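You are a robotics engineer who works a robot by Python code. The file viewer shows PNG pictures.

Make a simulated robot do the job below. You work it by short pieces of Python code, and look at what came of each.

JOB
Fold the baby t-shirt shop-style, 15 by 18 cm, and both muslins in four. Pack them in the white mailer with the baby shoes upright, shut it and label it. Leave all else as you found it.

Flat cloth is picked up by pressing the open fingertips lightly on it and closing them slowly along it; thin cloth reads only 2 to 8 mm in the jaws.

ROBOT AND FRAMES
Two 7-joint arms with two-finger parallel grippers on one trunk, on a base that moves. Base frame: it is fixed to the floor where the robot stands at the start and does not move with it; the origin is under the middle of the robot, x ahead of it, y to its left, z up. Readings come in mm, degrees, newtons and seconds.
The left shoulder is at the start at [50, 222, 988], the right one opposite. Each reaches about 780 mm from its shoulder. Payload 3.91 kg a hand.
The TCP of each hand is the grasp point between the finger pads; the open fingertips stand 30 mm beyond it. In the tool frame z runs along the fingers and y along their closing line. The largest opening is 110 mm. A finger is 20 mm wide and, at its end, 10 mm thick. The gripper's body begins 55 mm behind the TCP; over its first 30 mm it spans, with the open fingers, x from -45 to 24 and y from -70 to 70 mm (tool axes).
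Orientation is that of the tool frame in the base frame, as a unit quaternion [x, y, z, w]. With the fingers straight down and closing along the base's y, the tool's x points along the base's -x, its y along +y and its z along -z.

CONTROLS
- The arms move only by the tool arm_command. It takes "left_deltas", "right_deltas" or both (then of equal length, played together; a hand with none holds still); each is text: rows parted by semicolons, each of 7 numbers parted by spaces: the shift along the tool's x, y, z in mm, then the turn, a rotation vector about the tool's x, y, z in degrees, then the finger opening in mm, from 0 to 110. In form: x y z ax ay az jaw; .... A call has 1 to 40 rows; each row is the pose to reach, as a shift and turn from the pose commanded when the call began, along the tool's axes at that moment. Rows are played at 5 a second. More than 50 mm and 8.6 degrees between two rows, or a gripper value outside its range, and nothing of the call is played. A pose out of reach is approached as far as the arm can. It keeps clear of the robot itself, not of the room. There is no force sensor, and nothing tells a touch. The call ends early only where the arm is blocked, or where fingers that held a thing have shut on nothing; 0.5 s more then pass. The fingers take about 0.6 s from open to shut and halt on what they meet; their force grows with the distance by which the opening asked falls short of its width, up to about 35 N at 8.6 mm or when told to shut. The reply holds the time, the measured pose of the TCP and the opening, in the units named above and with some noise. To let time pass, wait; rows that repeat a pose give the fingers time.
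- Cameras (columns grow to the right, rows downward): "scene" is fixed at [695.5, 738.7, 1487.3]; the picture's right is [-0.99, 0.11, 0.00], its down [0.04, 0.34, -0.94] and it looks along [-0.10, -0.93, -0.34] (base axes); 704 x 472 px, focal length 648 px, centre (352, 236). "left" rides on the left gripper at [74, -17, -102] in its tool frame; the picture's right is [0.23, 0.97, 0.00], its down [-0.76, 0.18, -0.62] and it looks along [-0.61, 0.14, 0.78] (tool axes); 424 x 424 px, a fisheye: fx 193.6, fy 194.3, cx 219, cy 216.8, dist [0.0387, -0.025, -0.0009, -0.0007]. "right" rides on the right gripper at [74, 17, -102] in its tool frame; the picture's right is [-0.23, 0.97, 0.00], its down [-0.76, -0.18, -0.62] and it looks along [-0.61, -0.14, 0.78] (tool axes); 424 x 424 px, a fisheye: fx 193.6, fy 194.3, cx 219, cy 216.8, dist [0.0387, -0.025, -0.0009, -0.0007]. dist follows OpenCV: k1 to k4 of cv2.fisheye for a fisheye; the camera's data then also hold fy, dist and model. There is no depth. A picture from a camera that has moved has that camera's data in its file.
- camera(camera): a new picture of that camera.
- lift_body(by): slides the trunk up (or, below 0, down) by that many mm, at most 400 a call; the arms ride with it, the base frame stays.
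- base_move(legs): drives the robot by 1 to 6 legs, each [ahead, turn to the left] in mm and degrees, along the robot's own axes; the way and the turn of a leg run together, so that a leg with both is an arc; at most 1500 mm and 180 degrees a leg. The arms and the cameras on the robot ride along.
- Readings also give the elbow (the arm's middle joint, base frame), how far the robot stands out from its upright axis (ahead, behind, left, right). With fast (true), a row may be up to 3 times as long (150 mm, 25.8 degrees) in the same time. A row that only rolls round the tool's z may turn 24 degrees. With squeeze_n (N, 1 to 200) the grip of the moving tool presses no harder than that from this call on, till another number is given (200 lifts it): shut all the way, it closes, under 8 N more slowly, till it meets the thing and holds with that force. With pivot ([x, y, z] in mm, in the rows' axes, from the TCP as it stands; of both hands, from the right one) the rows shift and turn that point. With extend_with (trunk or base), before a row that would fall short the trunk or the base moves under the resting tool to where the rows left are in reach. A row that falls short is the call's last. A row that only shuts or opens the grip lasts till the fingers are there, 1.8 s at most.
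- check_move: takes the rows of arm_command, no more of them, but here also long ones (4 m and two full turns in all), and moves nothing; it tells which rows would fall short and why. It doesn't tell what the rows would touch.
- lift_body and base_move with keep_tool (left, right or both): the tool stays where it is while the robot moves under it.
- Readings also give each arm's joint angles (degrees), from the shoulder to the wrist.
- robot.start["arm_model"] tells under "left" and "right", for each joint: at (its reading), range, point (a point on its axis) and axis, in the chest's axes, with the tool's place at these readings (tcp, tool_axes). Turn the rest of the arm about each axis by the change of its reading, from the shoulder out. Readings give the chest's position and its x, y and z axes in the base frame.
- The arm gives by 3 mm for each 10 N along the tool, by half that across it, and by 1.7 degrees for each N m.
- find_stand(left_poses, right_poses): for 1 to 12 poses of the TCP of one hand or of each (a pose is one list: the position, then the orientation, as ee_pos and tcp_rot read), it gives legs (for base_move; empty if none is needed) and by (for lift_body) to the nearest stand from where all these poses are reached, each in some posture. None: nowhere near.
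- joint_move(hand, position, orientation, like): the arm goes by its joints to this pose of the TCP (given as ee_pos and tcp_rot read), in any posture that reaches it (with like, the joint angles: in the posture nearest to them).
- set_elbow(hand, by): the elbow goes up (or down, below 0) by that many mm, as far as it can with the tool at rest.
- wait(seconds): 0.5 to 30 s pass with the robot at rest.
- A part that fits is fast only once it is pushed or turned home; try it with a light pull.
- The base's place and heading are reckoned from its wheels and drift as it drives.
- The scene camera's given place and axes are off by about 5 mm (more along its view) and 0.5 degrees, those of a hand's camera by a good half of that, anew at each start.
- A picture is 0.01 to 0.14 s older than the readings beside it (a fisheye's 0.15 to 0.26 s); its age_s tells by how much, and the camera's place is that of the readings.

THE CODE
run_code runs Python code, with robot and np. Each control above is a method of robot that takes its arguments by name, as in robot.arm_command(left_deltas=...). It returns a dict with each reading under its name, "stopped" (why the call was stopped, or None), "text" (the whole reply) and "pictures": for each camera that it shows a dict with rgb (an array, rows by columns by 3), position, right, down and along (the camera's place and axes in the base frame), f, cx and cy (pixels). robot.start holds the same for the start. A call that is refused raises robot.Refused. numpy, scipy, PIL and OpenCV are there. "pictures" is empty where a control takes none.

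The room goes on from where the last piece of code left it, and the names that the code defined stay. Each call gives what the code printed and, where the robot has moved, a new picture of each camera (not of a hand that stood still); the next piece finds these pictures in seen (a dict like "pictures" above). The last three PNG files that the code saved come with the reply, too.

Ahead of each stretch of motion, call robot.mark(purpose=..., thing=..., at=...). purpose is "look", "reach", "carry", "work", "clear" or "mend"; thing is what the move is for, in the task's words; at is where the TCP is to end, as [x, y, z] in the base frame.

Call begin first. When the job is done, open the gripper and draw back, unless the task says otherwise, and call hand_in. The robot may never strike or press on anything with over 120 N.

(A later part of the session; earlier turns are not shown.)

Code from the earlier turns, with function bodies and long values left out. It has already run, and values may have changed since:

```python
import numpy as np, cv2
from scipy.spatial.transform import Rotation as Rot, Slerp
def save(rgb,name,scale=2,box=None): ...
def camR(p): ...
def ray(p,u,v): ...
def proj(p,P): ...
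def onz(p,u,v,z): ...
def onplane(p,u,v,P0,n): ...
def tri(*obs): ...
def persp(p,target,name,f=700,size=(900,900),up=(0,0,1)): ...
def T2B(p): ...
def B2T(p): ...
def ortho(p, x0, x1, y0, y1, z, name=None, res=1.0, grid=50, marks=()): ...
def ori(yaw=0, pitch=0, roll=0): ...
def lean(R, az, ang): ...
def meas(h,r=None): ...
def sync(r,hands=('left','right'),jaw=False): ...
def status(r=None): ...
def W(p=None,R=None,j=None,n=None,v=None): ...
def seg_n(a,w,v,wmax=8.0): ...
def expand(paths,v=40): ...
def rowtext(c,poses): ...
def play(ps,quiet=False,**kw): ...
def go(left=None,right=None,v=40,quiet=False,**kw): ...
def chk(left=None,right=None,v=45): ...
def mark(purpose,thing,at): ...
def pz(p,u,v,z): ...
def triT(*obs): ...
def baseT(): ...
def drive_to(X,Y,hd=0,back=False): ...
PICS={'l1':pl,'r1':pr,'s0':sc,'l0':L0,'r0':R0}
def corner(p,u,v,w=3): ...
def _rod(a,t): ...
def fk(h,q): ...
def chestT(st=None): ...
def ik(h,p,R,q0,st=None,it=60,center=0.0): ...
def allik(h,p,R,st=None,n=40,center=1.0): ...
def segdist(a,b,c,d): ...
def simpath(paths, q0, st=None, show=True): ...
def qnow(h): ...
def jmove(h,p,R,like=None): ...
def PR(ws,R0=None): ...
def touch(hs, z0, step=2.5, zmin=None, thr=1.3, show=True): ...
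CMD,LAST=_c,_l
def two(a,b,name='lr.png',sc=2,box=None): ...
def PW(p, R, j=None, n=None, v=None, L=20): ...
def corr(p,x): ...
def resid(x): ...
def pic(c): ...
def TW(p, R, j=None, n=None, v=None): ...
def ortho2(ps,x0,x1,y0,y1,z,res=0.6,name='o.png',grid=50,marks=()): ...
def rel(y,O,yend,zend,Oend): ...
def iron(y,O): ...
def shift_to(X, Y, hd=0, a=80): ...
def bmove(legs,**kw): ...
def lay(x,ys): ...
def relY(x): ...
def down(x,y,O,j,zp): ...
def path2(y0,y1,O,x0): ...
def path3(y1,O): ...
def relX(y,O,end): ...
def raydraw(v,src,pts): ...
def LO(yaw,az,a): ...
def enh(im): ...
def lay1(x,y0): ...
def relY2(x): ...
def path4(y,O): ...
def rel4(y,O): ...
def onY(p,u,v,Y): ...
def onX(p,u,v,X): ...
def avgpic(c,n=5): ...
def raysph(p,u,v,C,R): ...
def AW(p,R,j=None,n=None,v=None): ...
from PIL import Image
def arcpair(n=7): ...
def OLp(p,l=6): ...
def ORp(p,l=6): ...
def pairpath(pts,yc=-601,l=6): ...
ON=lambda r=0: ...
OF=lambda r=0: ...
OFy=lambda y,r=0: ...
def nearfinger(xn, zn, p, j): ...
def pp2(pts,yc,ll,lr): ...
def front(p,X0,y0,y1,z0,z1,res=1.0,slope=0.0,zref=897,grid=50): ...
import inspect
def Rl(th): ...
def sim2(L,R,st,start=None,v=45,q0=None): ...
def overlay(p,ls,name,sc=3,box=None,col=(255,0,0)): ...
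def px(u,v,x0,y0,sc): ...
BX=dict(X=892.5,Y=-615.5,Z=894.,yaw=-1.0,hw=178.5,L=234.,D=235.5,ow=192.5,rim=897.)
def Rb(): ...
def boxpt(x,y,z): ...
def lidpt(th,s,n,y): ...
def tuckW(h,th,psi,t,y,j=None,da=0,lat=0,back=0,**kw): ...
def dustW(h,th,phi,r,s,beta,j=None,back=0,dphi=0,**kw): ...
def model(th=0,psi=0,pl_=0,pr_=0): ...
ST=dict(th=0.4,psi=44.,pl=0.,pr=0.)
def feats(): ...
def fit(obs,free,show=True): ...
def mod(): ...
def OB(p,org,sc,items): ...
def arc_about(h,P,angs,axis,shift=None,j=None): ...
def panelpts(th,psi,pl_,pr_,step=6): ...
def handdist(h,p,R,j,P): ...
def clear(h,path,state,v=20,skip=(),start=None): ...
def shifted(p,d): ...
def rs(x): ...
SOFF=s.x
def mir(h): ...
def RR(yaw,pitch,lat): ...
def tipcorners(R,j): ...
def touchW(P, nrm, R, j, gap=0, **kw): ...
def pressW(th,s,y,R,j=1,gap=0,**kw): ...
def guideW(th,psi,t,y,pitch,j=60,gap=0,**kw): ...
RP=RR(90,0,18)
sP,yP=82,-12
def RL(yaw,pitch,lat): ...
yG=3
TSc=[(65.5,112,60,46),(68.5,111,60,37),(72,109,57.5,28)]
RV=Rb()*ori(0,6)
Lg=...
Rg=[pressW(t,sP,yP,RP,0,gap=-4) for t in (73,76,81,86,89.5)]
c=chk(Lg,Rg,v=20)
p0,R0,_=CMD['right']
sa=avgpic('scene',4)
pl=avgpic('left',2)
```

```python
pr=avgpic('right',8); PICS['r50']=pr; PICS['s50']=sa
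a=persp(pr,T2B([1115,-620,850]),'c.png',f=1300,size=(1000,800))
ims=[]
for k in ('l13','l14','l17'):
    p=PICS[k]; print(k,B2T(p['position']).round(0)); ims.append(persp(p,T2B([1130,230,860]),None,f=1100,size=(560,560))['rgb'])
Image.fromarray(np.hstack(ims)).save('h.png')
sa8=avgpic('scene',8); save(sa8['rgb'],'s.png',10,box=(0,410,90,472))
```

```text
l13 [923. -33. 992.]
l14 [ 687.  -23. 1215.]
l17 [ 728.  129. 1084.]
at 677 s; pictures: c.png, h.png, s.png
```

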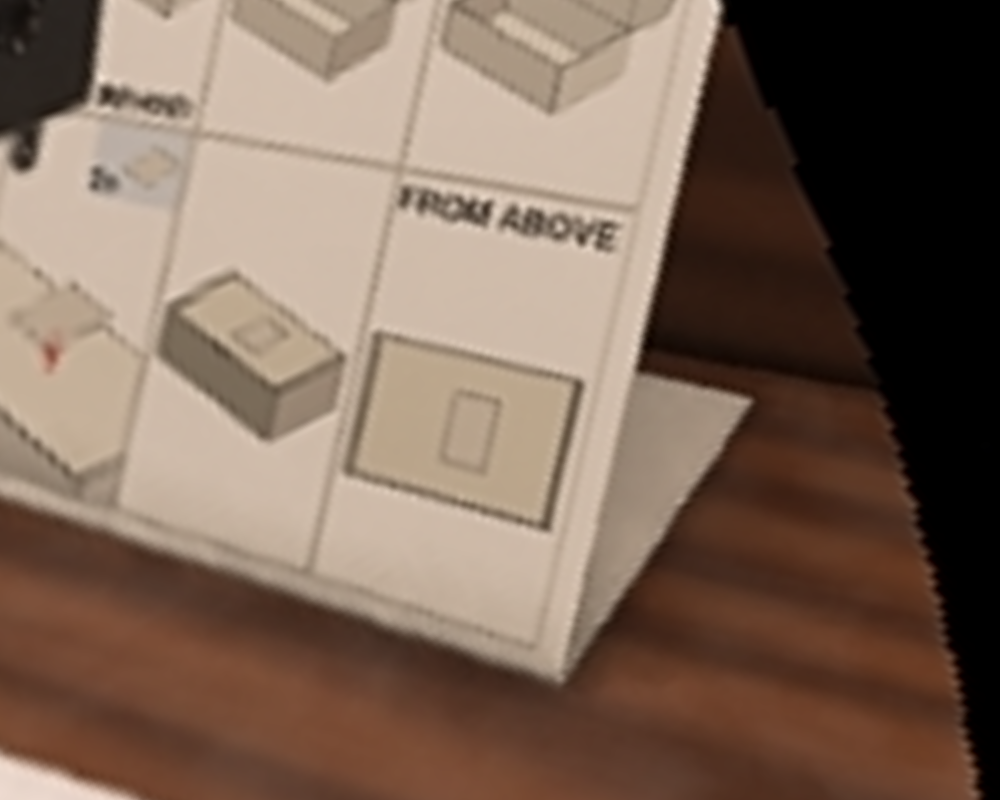

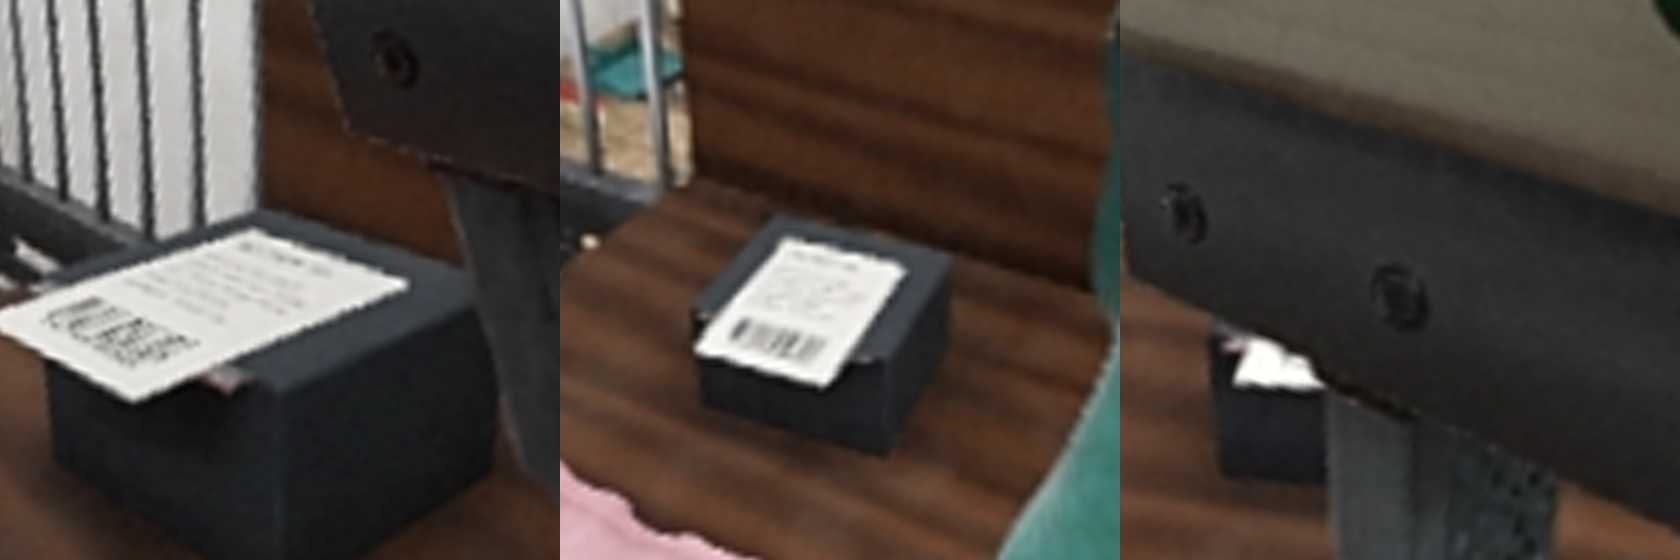

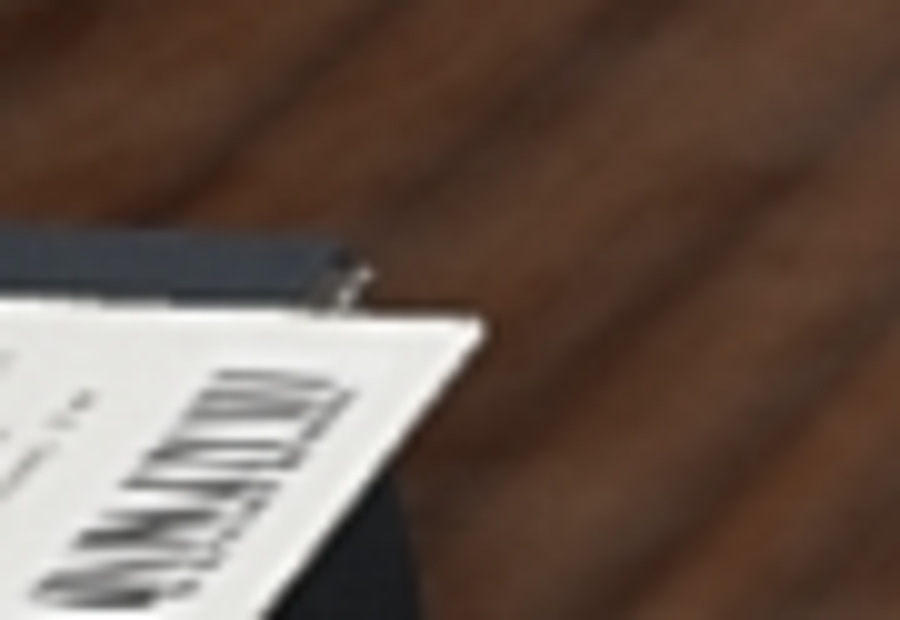

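```python
v13=persp(PICS['l13'],T2B([1130,230,860]),None,f=1100,size=(560,560)); v14=persp(PICS['l14'],T2B([1130,230,860]),None,f=1100,size=(560,560))
C={'far-left':((248,228),(782-560,238)),'far-right':((410,283),(908-560,263)),'near-right':((133,403),(826-560,389)),'near-left':((-5,330),(694-560,352)),
   'box far-left':((255,209),(778-560,213)),'box near-right top':((272,387),(887-560,358)),'box near-left bottom':((55,460),(700-560,402))}
for k,(a,b) in C.items(): print(k,triT((v13,*a),(v14,*b)))
print('box near-right bottom',pz(v14,888-560,456,781).round(0),'far-right bottom',pz(v14,948-560,340,781).round(0),pz(v13,495,462,781).round(0),'near-left bottom',pz(v14,700-560,402,781).round(0),pz(v13,55,460,781).round(0))
u,v=px(487,322,0,410,10); print('scene',triT((v13,133,403),(v14,266,389),(shifted(sa8,np.array([0,0,-5.])),u,v)))
for z in (845,855,865): print(z,pz(sa8,u,v,z).round(0))
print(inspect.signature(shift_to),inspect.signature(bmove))
print(LAST['r']['text'][-330:])
```

```text
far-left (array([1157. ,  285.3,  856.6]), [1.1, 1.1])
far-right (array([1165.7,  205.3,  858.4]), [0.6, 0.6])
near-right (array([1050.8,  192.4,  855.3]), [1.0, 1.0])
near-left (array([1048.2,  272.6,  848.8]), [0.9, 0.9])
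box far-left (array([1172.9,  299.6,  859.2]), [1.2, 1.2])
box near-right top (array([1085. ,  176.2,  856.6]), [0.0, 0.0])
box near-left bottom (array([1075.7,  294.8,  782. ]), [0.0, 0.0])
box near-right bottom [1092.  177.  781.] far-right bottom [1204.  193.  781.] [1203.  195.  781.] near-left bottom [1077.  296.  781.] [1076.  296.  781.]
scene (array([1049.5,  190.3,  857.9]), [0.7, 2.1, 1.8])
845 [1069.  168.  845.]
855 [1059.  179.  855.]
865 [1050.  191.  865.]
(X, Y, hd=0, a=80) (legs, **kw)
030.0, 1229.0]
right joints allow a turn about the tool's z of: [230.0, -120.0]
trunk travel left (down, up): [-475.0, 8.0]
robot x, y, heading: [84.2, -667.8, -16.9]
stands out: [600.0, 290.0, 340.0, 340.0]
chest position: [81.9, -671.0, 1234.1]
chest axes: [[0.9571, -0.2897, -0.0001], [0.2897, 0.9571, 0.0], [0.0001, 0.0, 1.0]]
at 677 s; pictures: none, as the robot has not moved
```

```python
p=PICS['r44']
o=ortho2([p],0,800,-1050,-200,60,1.0,'o.png',100)
print(shift_to(320,-60,85,a=0) if False else '', shift_to(340,-150,0))
AZ=6.5
def RLab(pitch,az=AZ): return Rot.from_euler('z',az,degrees=True)*Rl(pitch)*ori(90)
for hd,d in ((85,520),(85,600),(80,520),(80,600)):
    st=(270+d*np.cos(np.radians(hd)),-616+d*np.sin(np.radians(hd)),hd,1233)
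    w=AW([1070,234,858],RLab(76))
    s=allik('right',w['p'],w['R'],st,n=12)
    print(np.round(st),[(q.round(0).astype(int).tolist(),e.round(0).astype(int).tolist(),round(m)) for q,e,m in s[:3]])
```

```text
[[-80, 81.89346576062997], [471.3354356391911, 0], [80, -81.49346576062996]]
[ 315.  -98.   85. 1233.] [([50, 5, 101, 59, -40, 11, -105], [606, 150, 1040], 28)]
[ 322.  -18.   85. 1233.] [([43, 1, 101, 75, -113, 10, -25], [588, 210, 1014], 24), ([30, 0, 83, 75, -52, -5, -68], [581, 159, 975], 23)]
[ 360. -104.   80. 1233.] [([28, 52, -55, 64, -17, -75, 28], [827, -32, 1065], 40), ([56, -6, 106, 64, -51, 16, -102], [619, 149, 1061], 17)]
[ 374.  -25.   80. 1233.] [([12, 63, -50, 82, -16, -81, 35], [863, -17, 1090], 34), ([58, -9, 116, 82, -103, 22, -51], [617, 233, 1068], 14), ([36, -13, 85, 82, -52, 0, -77], [586, 166, 996], 10)]
at 677 s; pictures: o.png
```

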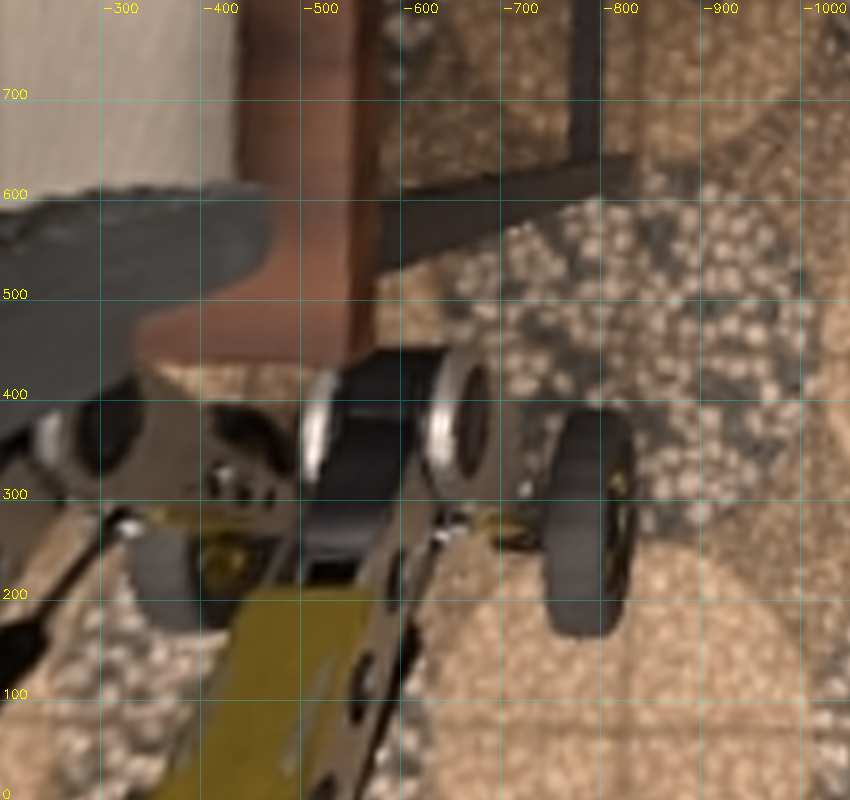

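```python
L=[W([680,-600,985],Rb()*ori(0,8)),W([610,-470,1040],ori(0,10),50)]
R=[W([790,-670,1010],RR(88,4,14),15),W([690,-790,1050],RR(70,20,6),40)]
c=chk(L,R)
if 'every row' in c['text']:
    mark('clear','mailer',[690,-790,1050])
    go(L,R,v=45,quiet=True,squeeze_n=200)
    pl=avgpic('left',2); pr=avgpic('right',2); PICS['l51']=pl; PICS['r51']=pr
    mark('reach','label',[1040,231,865])
    r=bmove([[0,82.4],[540,0]])
    status()
    pr2=avgpic('right',3); save(pr2['rgb'],'r.png',2); ortho2([pl],620,960,-860,-380,895,0.6,'o.png',50)
```

```text
check(6 rows): every row is in reach
left T [ 245.5  270.9 1039.6] err [0. 0. 0.] rot err 0.0 jaw 49.9 q [108.4, 47.2, -111.1, 133.9, 83.5, -75.3, 87.2] elb [ -40.  229. 1294.]
right T [ 572.4  305.3 1049.9] err [0. 0. 0.] rot err 0.0 jaw 40.0 q [117.6, 48.3, -123.2, 124.2, 79.7, -58.9, 7.1] elb [ 809.   88. 1321.]
t 685.4 base [345.5 -91.4] hd 81.8 chest z 1233.3 stopped None
left T [ 245.5  270.9 1039.6] err [0. 0. 0.] rot err 0.0 jaw 49.9 q [108.4, 47.2, -111.1, 133.9, 83.5, -75.3, 87.2] elb [ -40.  229. 1294.]
right T [ 572.4  305.3 1049.9] err [0. 0. 0.] rot err 0.0 jaw 40.0 q [117.6, 48.3, -123.2, 124.2, 79.7, -58.9, 7.1] elb [ 809.   88. 1321.]
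t 685.4 base [345.5 -91.4] hd 81.8 chest z 1233.3 stopped None
at 685 s; pictures: scene, right, left, r.png, o.png
```

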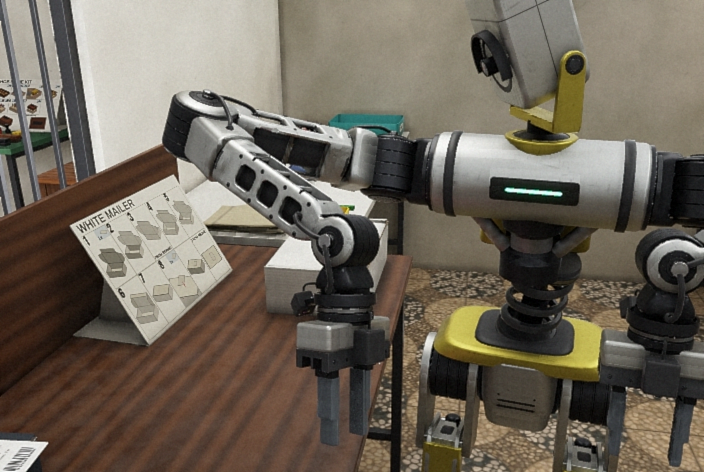

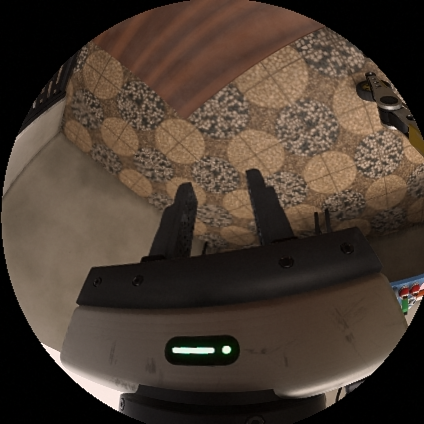

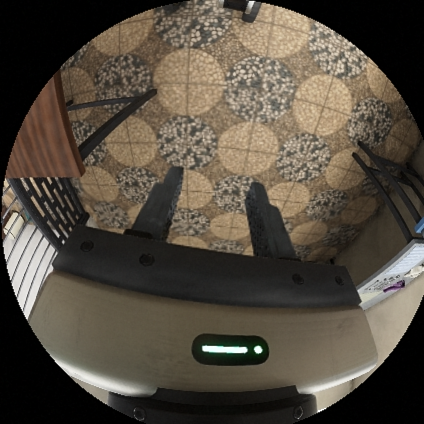

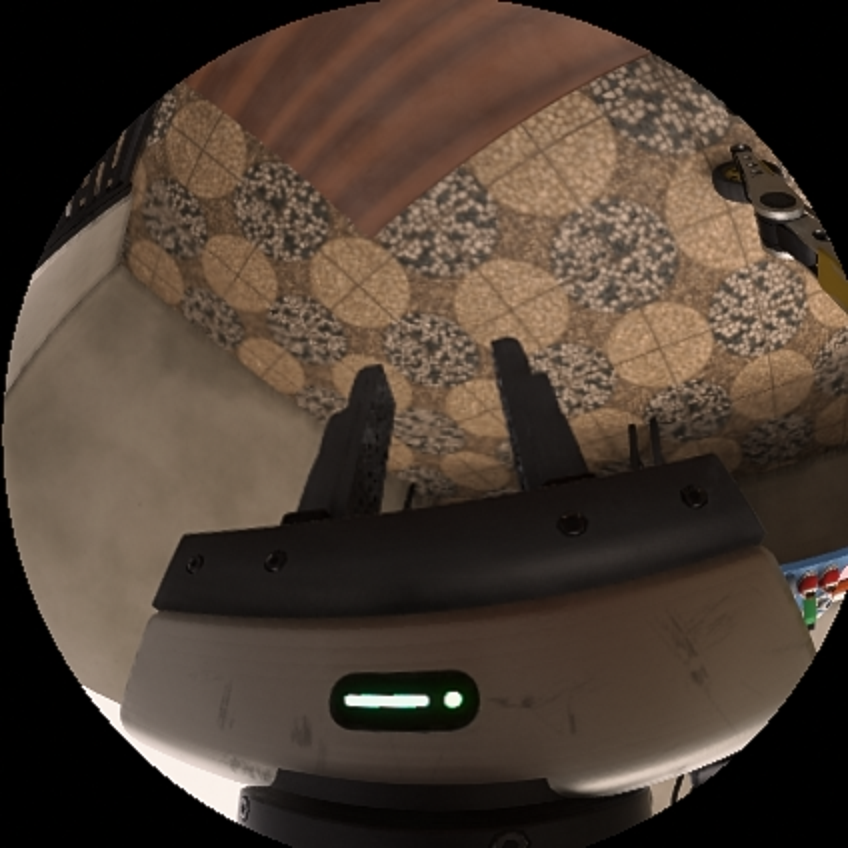

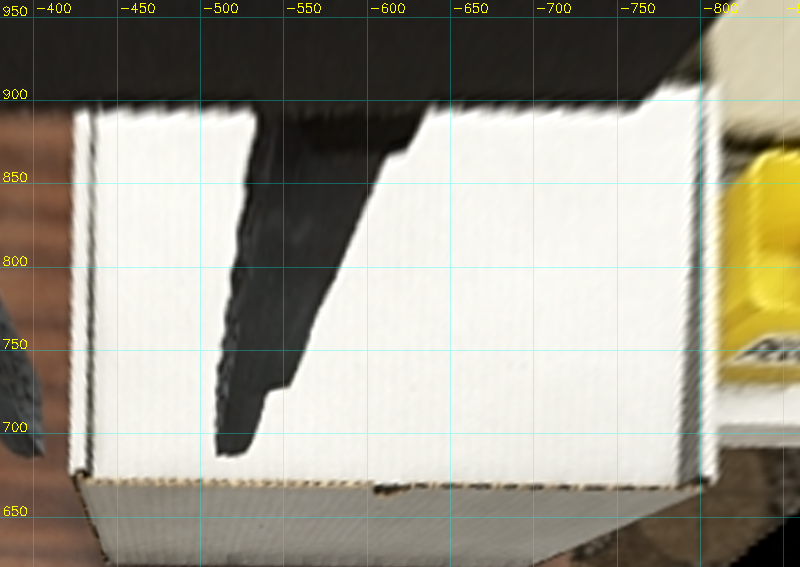

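```python
def LabW(d,z,pitch,j=None,c=(1049,232),az=AZ,**kw):
    e=np.array([np.cos(np.radians(az)),np.sin(np.radians(az))]); p=np.array(c)+d*e
    return AW([p[0],p[1],z],RLab(pitch,az),j,**kw)
Ra=[LabW(-95,915,55,34)]
Rb_=[LabW(-30,868,74,30),LabW(20,857,77,28)]
c=chk(None,Ra+Rb_)
ps_=expand({'right':Ra+Rb_},45); simpath({'right':ps_['right']},{'right':qnow('right')})
print('table corner now',pz(pr2,372/2,237/2,781).round(0))
```

```text
check(14 rows): every row is in reach
0  r e0 q[88, 59, -92, 127, 66, -80, 6] el[839, 64, 1227]
1  r e0 q[86, 64, -94, 129, 59, -82, 10] el[849, 42, 1222]
2  r e0 q[83, 68, -95, 129, 52, -84, 13] el[856, 21, 1216]
3  r e0 q[79, 71, -95, 128, 46, -86, 15] el[861, 2, 1210]
4  r e0 q[74, 74, -94, 126, 39, -87, 18] el[864, -14, 1204]
5  r e0 q[69, 76, -92, 123, 33, -88, 21] el[866, -26, 1199]
6  r e0 q[63, 77, -90, 118, 28, -88, 25] el[866, -34, 1194]
7  r e0 q[58, 77, -87, 112, 24, -88, 29] el[866, -38, 1188]
8  r e0 q[53, 76, -85, 105, 21, -88, 32] el[864, -37, 1180]
9  r e0 q[44, 72, -80, 98, 12, -87, 34] el[859, -32, 1158]
10  r e0 q[23, 65, -55, 90, -2, -87, 29] el[843, -44, 1110]
11  r e0 q[1, 31, 2, 80, -44, -68, 1] el[728, -68, 978]
12  r e0 q[5, 25, 10, 73, -53, -58, -1] el[708, -48, 968]
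13  r e0 q[8, 27, 10, 65, -56, -55, 3] el[718, -34, 976]
table corner now [607. 456. 781.]
at 685 s; pictures: scene
```

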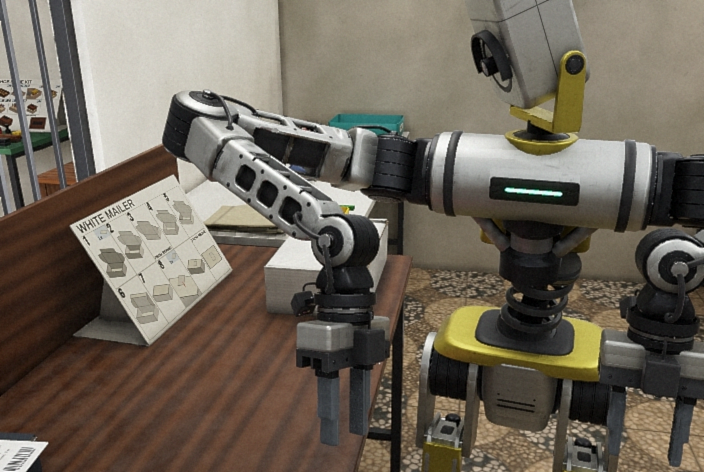

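```python
go(None,Ra,v=48)
pr=avgpic('right',5); PICS['r52']=pr
save(pr['rgb'],'r.png',2); ortho2([pr],980,1240,130,340,856,0.3,'o.png',20)
v52=persp(pr,T2B([1095,236,850]),'p.png',f=1400,size=(900,700))
```

```text
left T [ 245.4  271.  1039.7] err [-0.   0.1  0.1] rot err 0.0 jaw 49.9 q [108.5, 47.2, -111.0, 133.9, 83.8, -75.4, 87.1] elb [ -40.  229. 1294.]
right T [929.1 217.5 932.1] err [-1.1 -0.9 -0.1] rot err 0.3 jaw 33.9 q [86.5, 73.4, -124.8, 105.2, 26.9, -84.2, 41.1] elb [ 864.  -13. 1215.]
t 688.3 base [345.6 -91. ] hd 81.8 chest z 1232.1 stopped None
at 688 s; pictures: scene, right, r.png, o.png, p.png
```

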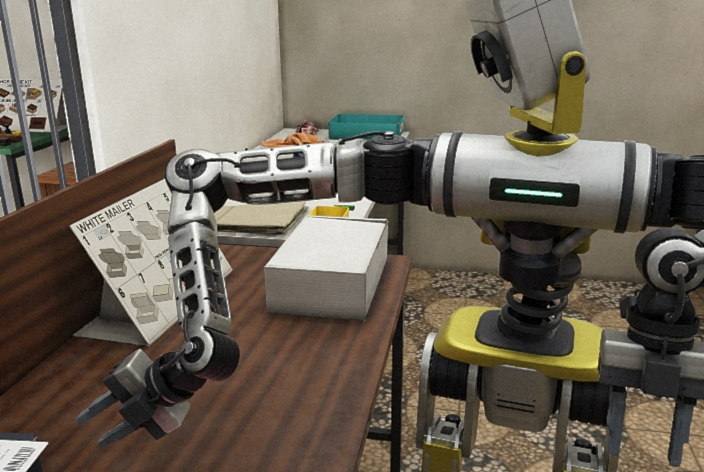

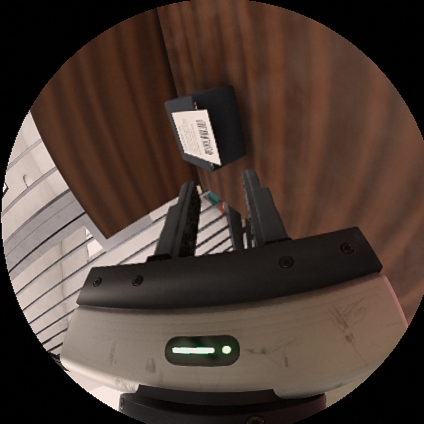

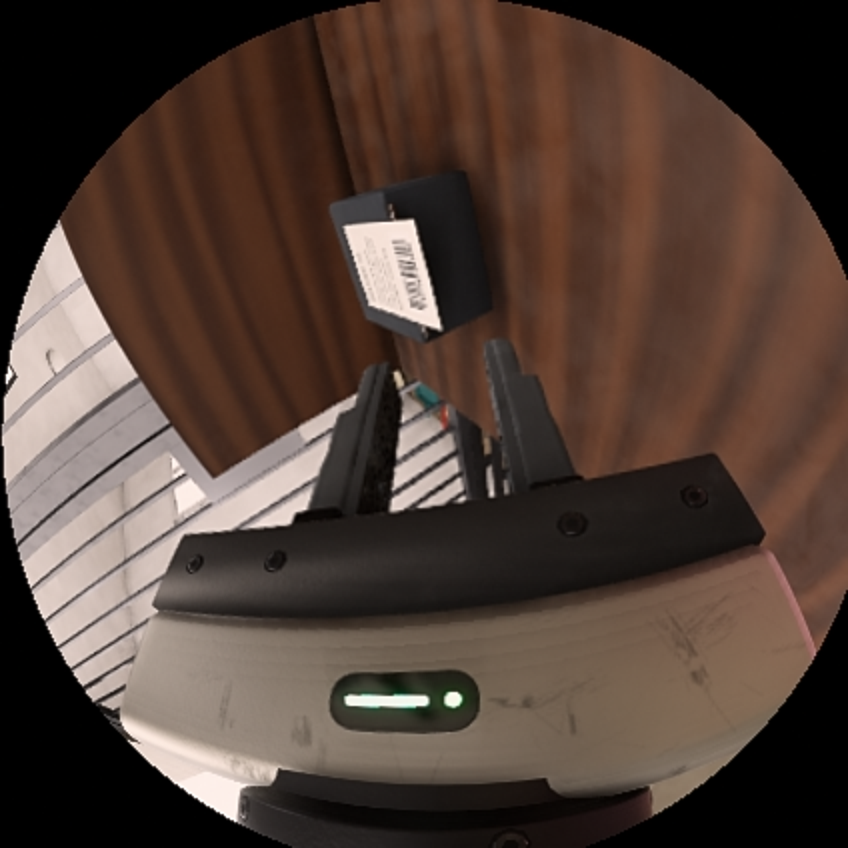

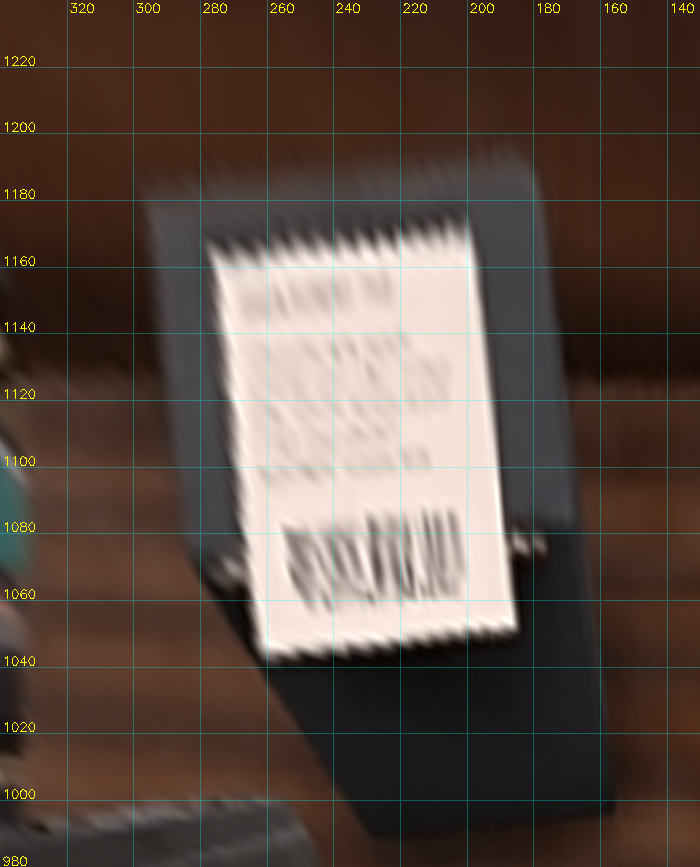

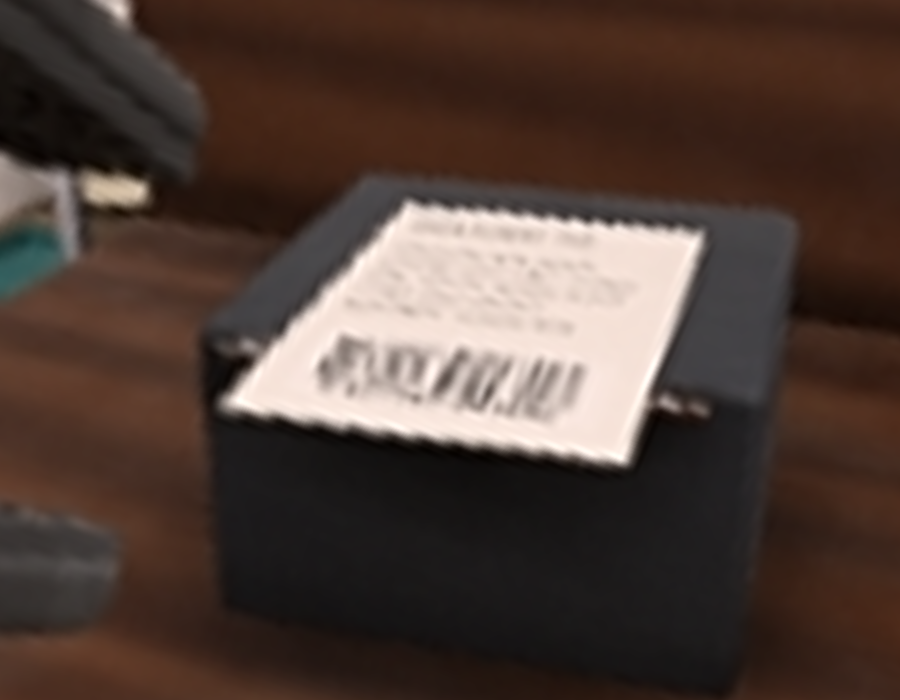

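```python
C0=(1047,223.5); AZ=6.8
go(None,[LabW(-50,880,68,30,c=C0,az=AZ),LabW(-20,863,78,28,c=C0,az=AZ)],v=30)
pr=avgpic('right',5); PICS['r53']=pr
save(pr['rgb'],'r.png',2); v53=persp(pr,T2B([1075,225,850]),'p.png',f=1000,size=(900,700)); print(B2T(pr['position']))
```

```text
left T [ 245.4  271.  1039.8] err [-0.   0.1  0.2] rot err 0.0 jaw 49.9 q [108.5, 47.2, -111.1, 133.9, 83.7, -75.3, 87.1] elb [ -40.  229. 1294.]
right T [996.4 216.9 868.7] err [-1.6 -0.7 -0.5] rot err 0.2 jaw 27.8 q [63.6, 58.8, -122.4, 77.0, 10.0, -85.4, 56.9] elb [ 837.   37. 1148.]
t 689.7 base [345.6 -91. ] hd 81.8 chest z 1232.5 stopped None
[901.5 131.8 873.6]
at 690 s; pictures: scene, right, r.png, p.png
```

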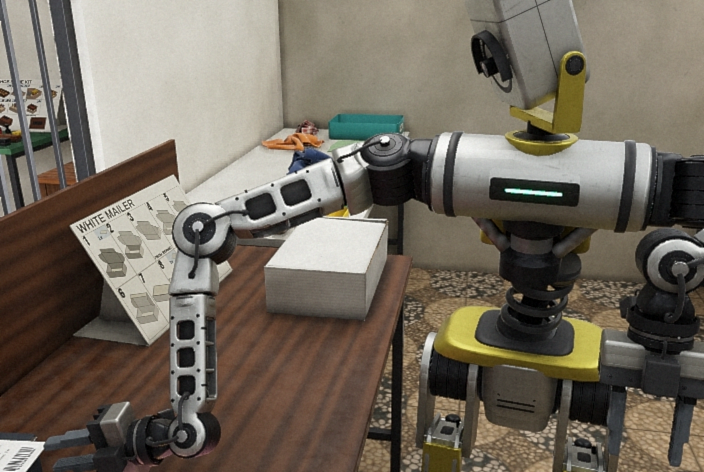

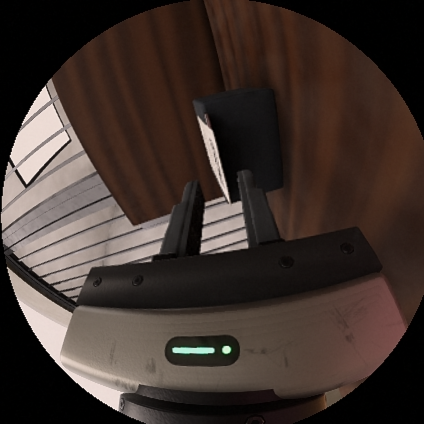

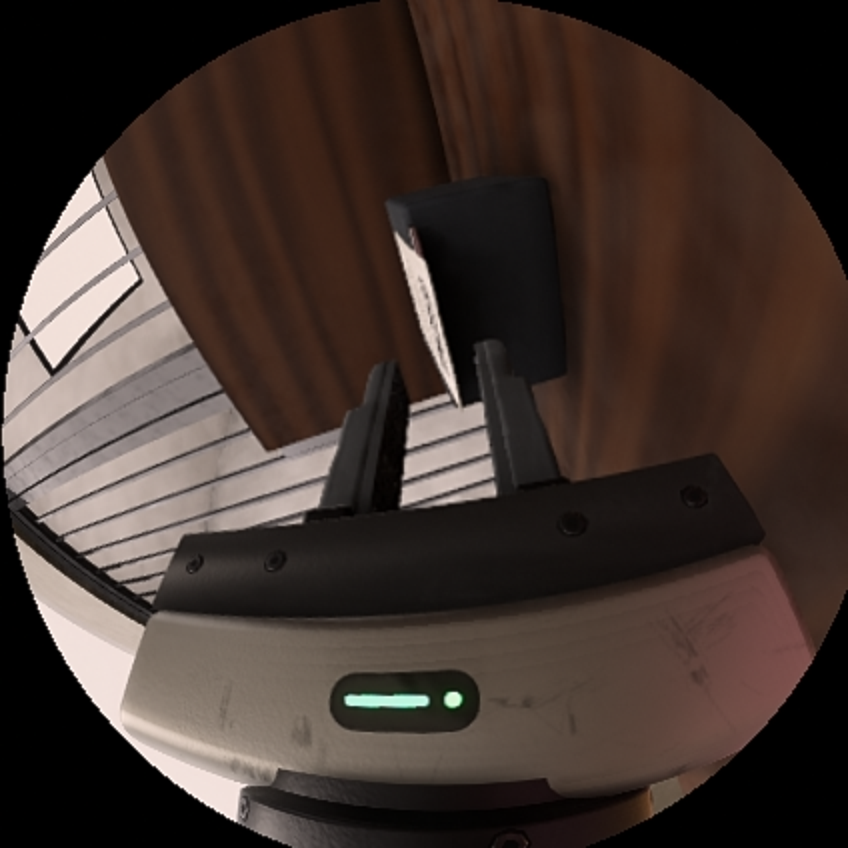

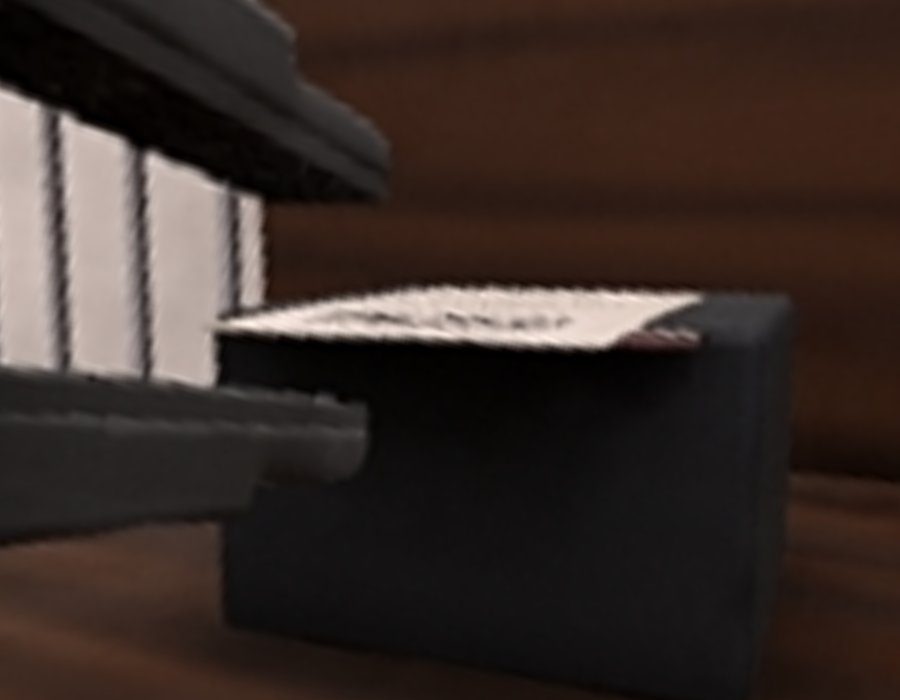

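```python
for k,a,b in (('near-left',(218,410),(212,328)),('near-right',(633,467),(606,349)),('far-right',(706,230),(706,295)),('far-left',(407,201),(440,286)),('bar right',(710,410),(697,340)),('box fr top',(760,405),(760,345))):
    print(k,triT((v52,*a),(v53,*b)))
print(pz(v53,226,625,781).round(0),pz(v52,222,602,781).round(0),triT((v52,222,602),(v53,226,625)))
p_,R_=meas('right'); tip=p_+R_.apply([0,0,30]); print('tip',tip)
# where the fingertip corners project in the last view
for sy in (-1,1):
    for sx in (-10,10):
        P=p_+R_.apply([sx,sy*14,30]); print(sx,sy,P.round(1),proj(v53,T2B(P)).round(0))
```

```text
near-left (array([1046.1,  262.2,  854.7]), [1.3, 1.3])
near-right (array([1052.9,  184.6,  854.8]), [0.3, 0.3])
far-right (array([1171.8,  198.6,  856.2]), [0.1, 0.1])
far-left (array([1161.6,  275.1,  857.1]), [0.2, 0.2])
bar right (array([1081.1,  177.2,  853.9]), [0.3, 0.3])
box fr top (array([1089.8,  168.6,  852.5]), [0.5, 0.5])
[1076.  286.  781.] [1080.  288.  781.] (array([1082.8,  291. ,  777.9]), [0.5, 0.5])
tip [1025.6  220.4  862.6]
-10 -1 [1027.3  230.6  876.3] [273. 213.]
10 -1 [1029.6  210.8  876.2] [390. 212.]
-10 1 [1021.6  230.   848.9] [257. 392.]
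10 1 [1023.9  210.1  848.8] [374. 400.]
at 690 s; pictures: none, as the robot has not moved
```

```python
C0=(1049,223.4)
go(None,[LabW(0,857.5,81,24,c=C0,az=AZ),LabW(20,855.5,82,16,c=C0,az=AZ),W(j=0,n=2)],v=14)
pr=avgpic('right',3); persp(pr,T2B([1085,225,850]),'p.png',f=900,size=(900,600))
```

```text
left T [ 245.1  270.9 1039.8] err [-0.4 -0.   0.2] rot err 0.2 jaw 49.9 q [108.5, 47.2, -111.1, 133.9, 83.7, -75.3, 87.1] elb [ -40.  229. 1294.]
right T [1038.4  222.2  862. ] err [-1.  -0.1  2.3] rot err 0.3 jaw 0.0 q [59.6, 55.2, -121.8, 63.0, 8.9, -78.8, 58.0] elb [ 827.   47. 1130.]
t 691.4 base [345.5 -91. ] hd 81.8 chest z 1232.5 stopped None
at 691 s; pictures: scene, right, p.png
```

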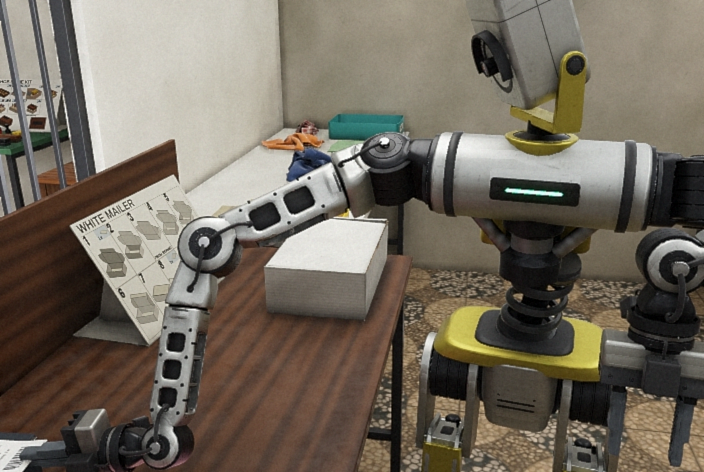

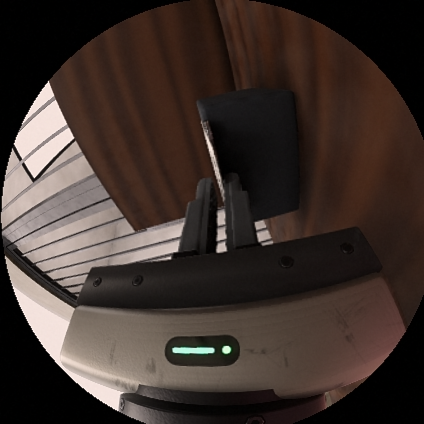

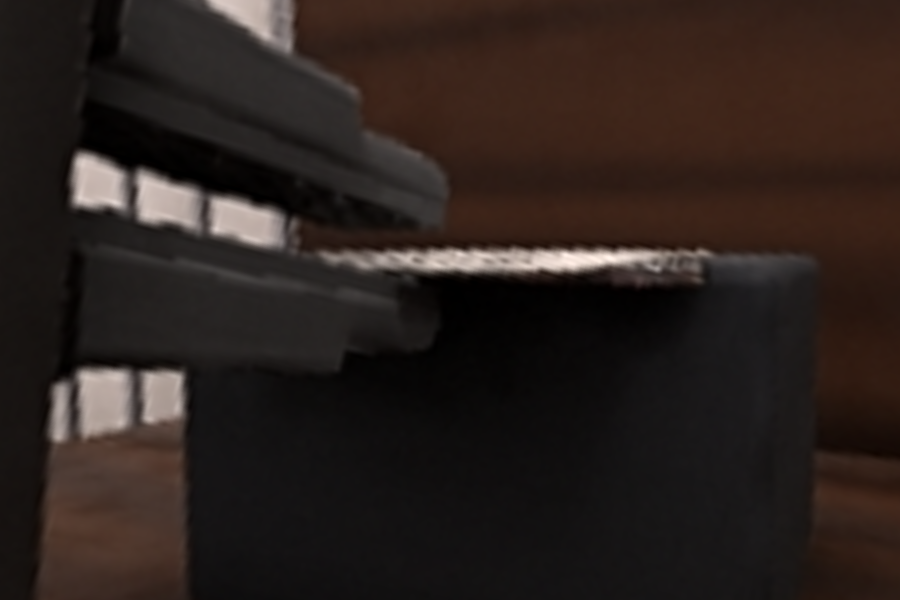

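```python
mark('work','label',[1000,218,900])
try: go(None,[LabW(18,866,82,c=C0,az=AZ,v=6),LabW(8,885,82,c=C0,az=AZ,v=11),LabW(-15,905,81,c=C0,az=AZ,v=18)])
except RuntimeError: pass
pr=avgpic('right',3); persp(pr,T2B([1085,225,880]),'p.png',f=800,size=(900,600))
sa=avgpic('scene',3); save(sa['rgb'],'s.png',6,box=(0,350,160,472))
```

```text
left T [ 245.5  271.1 1039.6] err [0.  0.2 0. ] rot err 0.0 jaw 49.9 q [108.3, 47.1, -111.2, 133.8, 83.4, -75.2, 87.2] elb [ -40.  230. 1295.]
right T [1003.9  217.6  909.9] err [-0.7 -0.5  0.2] rot err 0.2 jaw 0.0 q [68.0, 63.4, -122.1, 82.4, 7.1, -89.0, 53.0] elb [ 848.   23. 1168.]
t 693.1 base [345.6 -91. ] hd 81.8 chest z 1234.0 stopped None
at 693 s; pictures: scene, right, p.png, s.png
```

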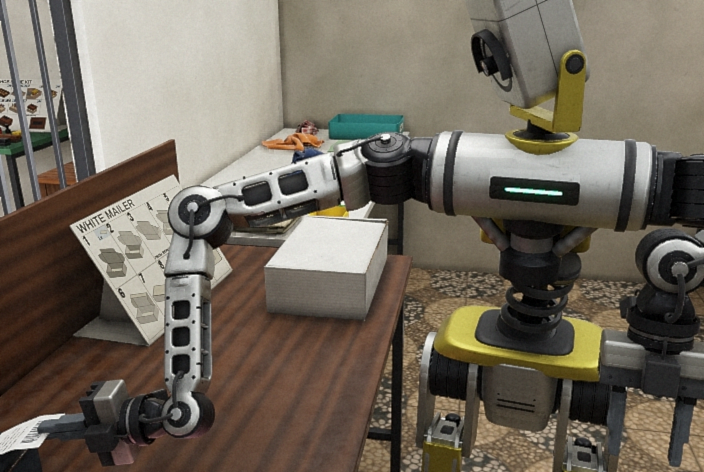

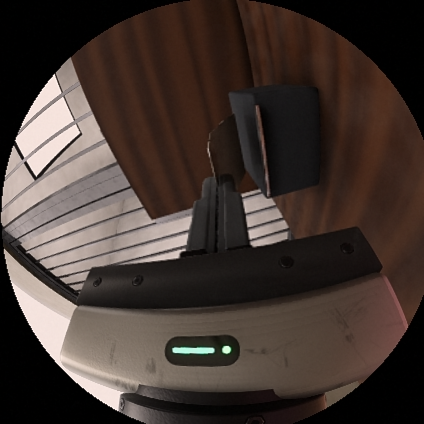

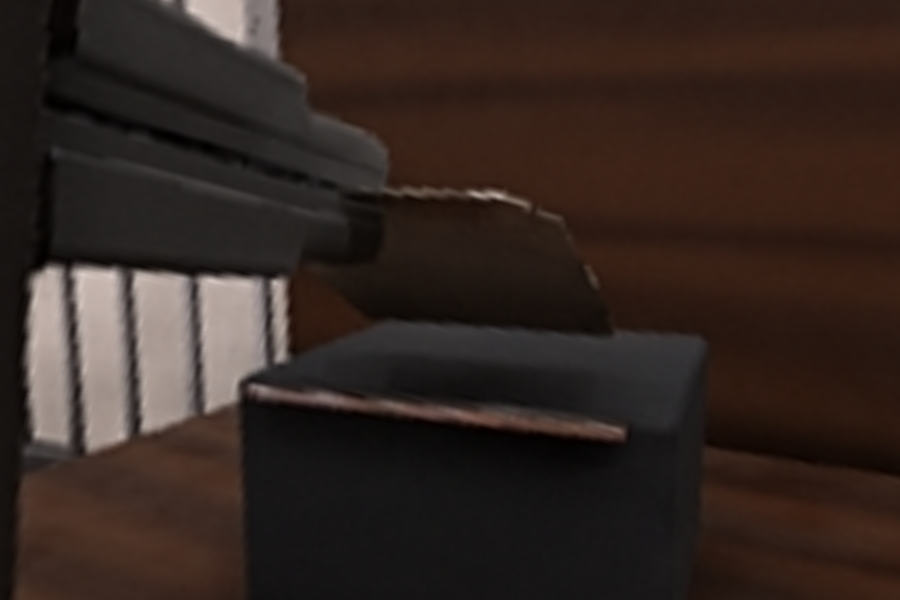

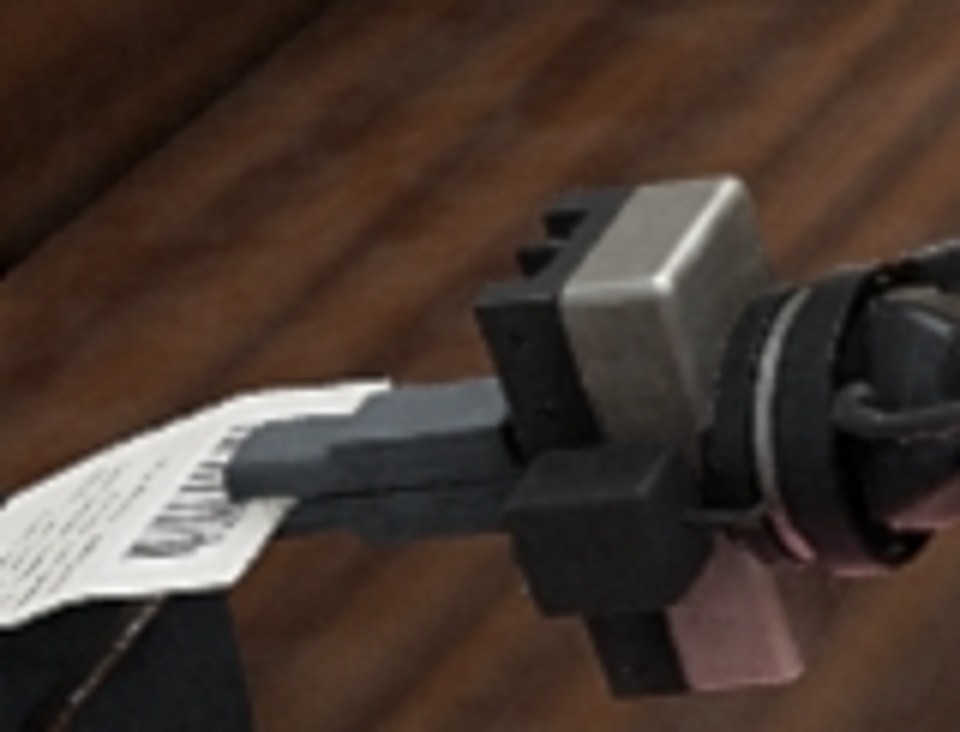

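```python
b,hd=baseT(); e=np.array([np.cos(np.radians(hd)),np.sin(np.radians(hd))]); rgt=np.array([e[1],-e[0]])
q=b+480*e+120*rgt
Rc=[LabW(-70,950,78,c=C0,az=14),AW([790,330,1010],RLab(72,45)),AW([q[0],q[1],1025],RLab(68,hd))]
c=chk(None,Rc)
ps_=expand({'right':Rc},45); simpath({'right':ps_['right'],'left':[CMD['left']]*len(ps_['right'])},{'right':qnow('right'),'left':qnow('left')})
```

```text
check(13 rows): every row is in reach
0  r e0 q[-6, 27, 11, 95, -49, -65, -9] el[706, -100, 969] l e0 q[98, 49, -100, 134, 81, -83, 86] el[-46, 231, 1259] d444
1  r e0 q[-10, 18, 19, 106, -48, -60, -21] el[668, -111, 954] l e0 q[98, 49, -100, 134, 81, -83, 86] el[-46, 231, 1259] d444
2  r e0 q[-10, 18, 15, 112, -45, -61, -26] el[663, -113, 953] l e0 q[98, 49, -100, 134, 81, -83, 86] el[-46, 231, 1259] d444
3  r e0 q[-10, 17, 11, 117, -42, -63, -31] el[660, -111, 952] l e0 q[98, 49, -100, 134, 81, -83, 86] el[-46, 231, 1259] d444
4  r e0 q[-8, 17, 7, 121, -39, -64, -36] el[659, -104, 951] l e0 q[98, 49, -100, 134, 81, -83, 86] el[-46, 231, 1259] d444
5  r e0 q[-6, 17, 2, 124, -35, -66, -40] el[659, -92, 949] l e0 q[98, 49, -100, 134, 81, -83, 86] el[-46, 231, 1259] d432
6  r e0 q[-3, 17, -2, 125, -32, -68, -45] el[659, -75, 948] l e0 q[98, 49, -100, 134, 81, -83, 86] el[-46, 231, 1259] d407
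7  r e0 q[-3, 16, -7, 128, -31, -69, -47] el[654, -77, 947] l e0 q[98, 49, -100, 134, 81, -83, 86] el[-46, 231, 1259] d383
8  r e0 q[-3, 16, -12, 131, -30, -69, -49] el[650, -76, 946] l e0 q[98, 49, -100, 134, 81, -83, 86] el[-46, 231, 1259] d360
9  r e0 q[-2, 16, -17, 132, -29, -70, -51] el[648, -70, 945] l e0 q[98, 49, -100, 134, 81, -83, 86] el[-46, 231, 1259] d339
10  r e0 q[0, 15, -22, 133, -28, -71, -52] el[646, -61, 945] l e0 q[98, 49, -100, 134, 81, -83, 86] el[-46, 231, 1259] d318
11  r e0 q[3, 15, -28, 133, -26, -72, -54] el[643, -48, 945] l e0 q[98, 49, -100, 134, 81, -83, 86] el[-46, 231, 1259] d296
12  r e0 q[6, 14, -33, 132, -24, -73, -55] el[640, -32, 946] l e0 q[98, 49, -100, 134, 81, -83, 86] el[-46, 231, 1259] d272
at 693 s; pictures: scene
```

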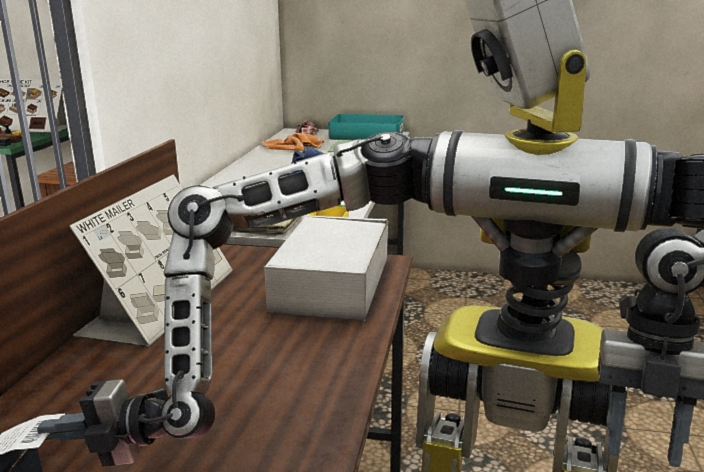

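```python
mark('carry','label',[730,-617,945])
go(None,Rc,v=45)
el=B2T(LAST['r']['right_elbow'])
sa=avgpic('scene',3); PICS['s54']=sa; save(sa['rgb'],'s.png',2)
pl=avgpic('left',3); PICS['l54']=pl
if el[2]>1080:
    r=bmove([[-532,0],[0,-81.8]])
    pl=avgpic('left',4); pr=avgpic('right',4); sa=avgpic('scene',4); PICS['l55']=pl; PICS['r55']=pr; PICS['s55']=sa
    save(pl['rgb'],'l.png',2); save(sa['rgb'],'s2.png',5,box=(230,130,450,330))
```

```text
left T [ 245.4  271.  1039.9] err [-0.   0.1  0.3] rot err 0.0 jaw 49.9 q [108.4, 47.2, -111.2, 133.9, 83.5, -75.2, 87.2] elb [ -40.  229. 1295.]
right T [ 527.3  339.4 1036.4] err [-1.5 -0.   0.2] rot err 0.4 jaw 0.0 q [86.1, 37.0, -116.5, 131.6, 1.1, -91.0, 21.0] elb [ 771.  149. 1207.]
t 696.1 base [345.6 -91. ] hd 81.8 chest z 1233.6 stopped None
left T [ 602.6 -450.5 1039.7] err [0. 0. 0.] rot err 0.0 jaw 49.9 q [108.3, 47.2, -111.1, 133.9, 83.5, -75.3, 87.1] elb [ 517. -175. 1294.]
right T [ 714.1 -719.6 1036.1] err [0. 0. 0.] rot err 0.0 jaw 0.0 q [86.1, 37.4, -116.6, 131.8, 0.9, -90.5, 20.7] elb [ 564. -992. 1208.]
t 702.6 base [ 262.1 -605.1] hd 0.6 chest z 1233.4 stopped None
at 703 s; pictures: scene, right, left, s.png, l.png, s2.png
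```

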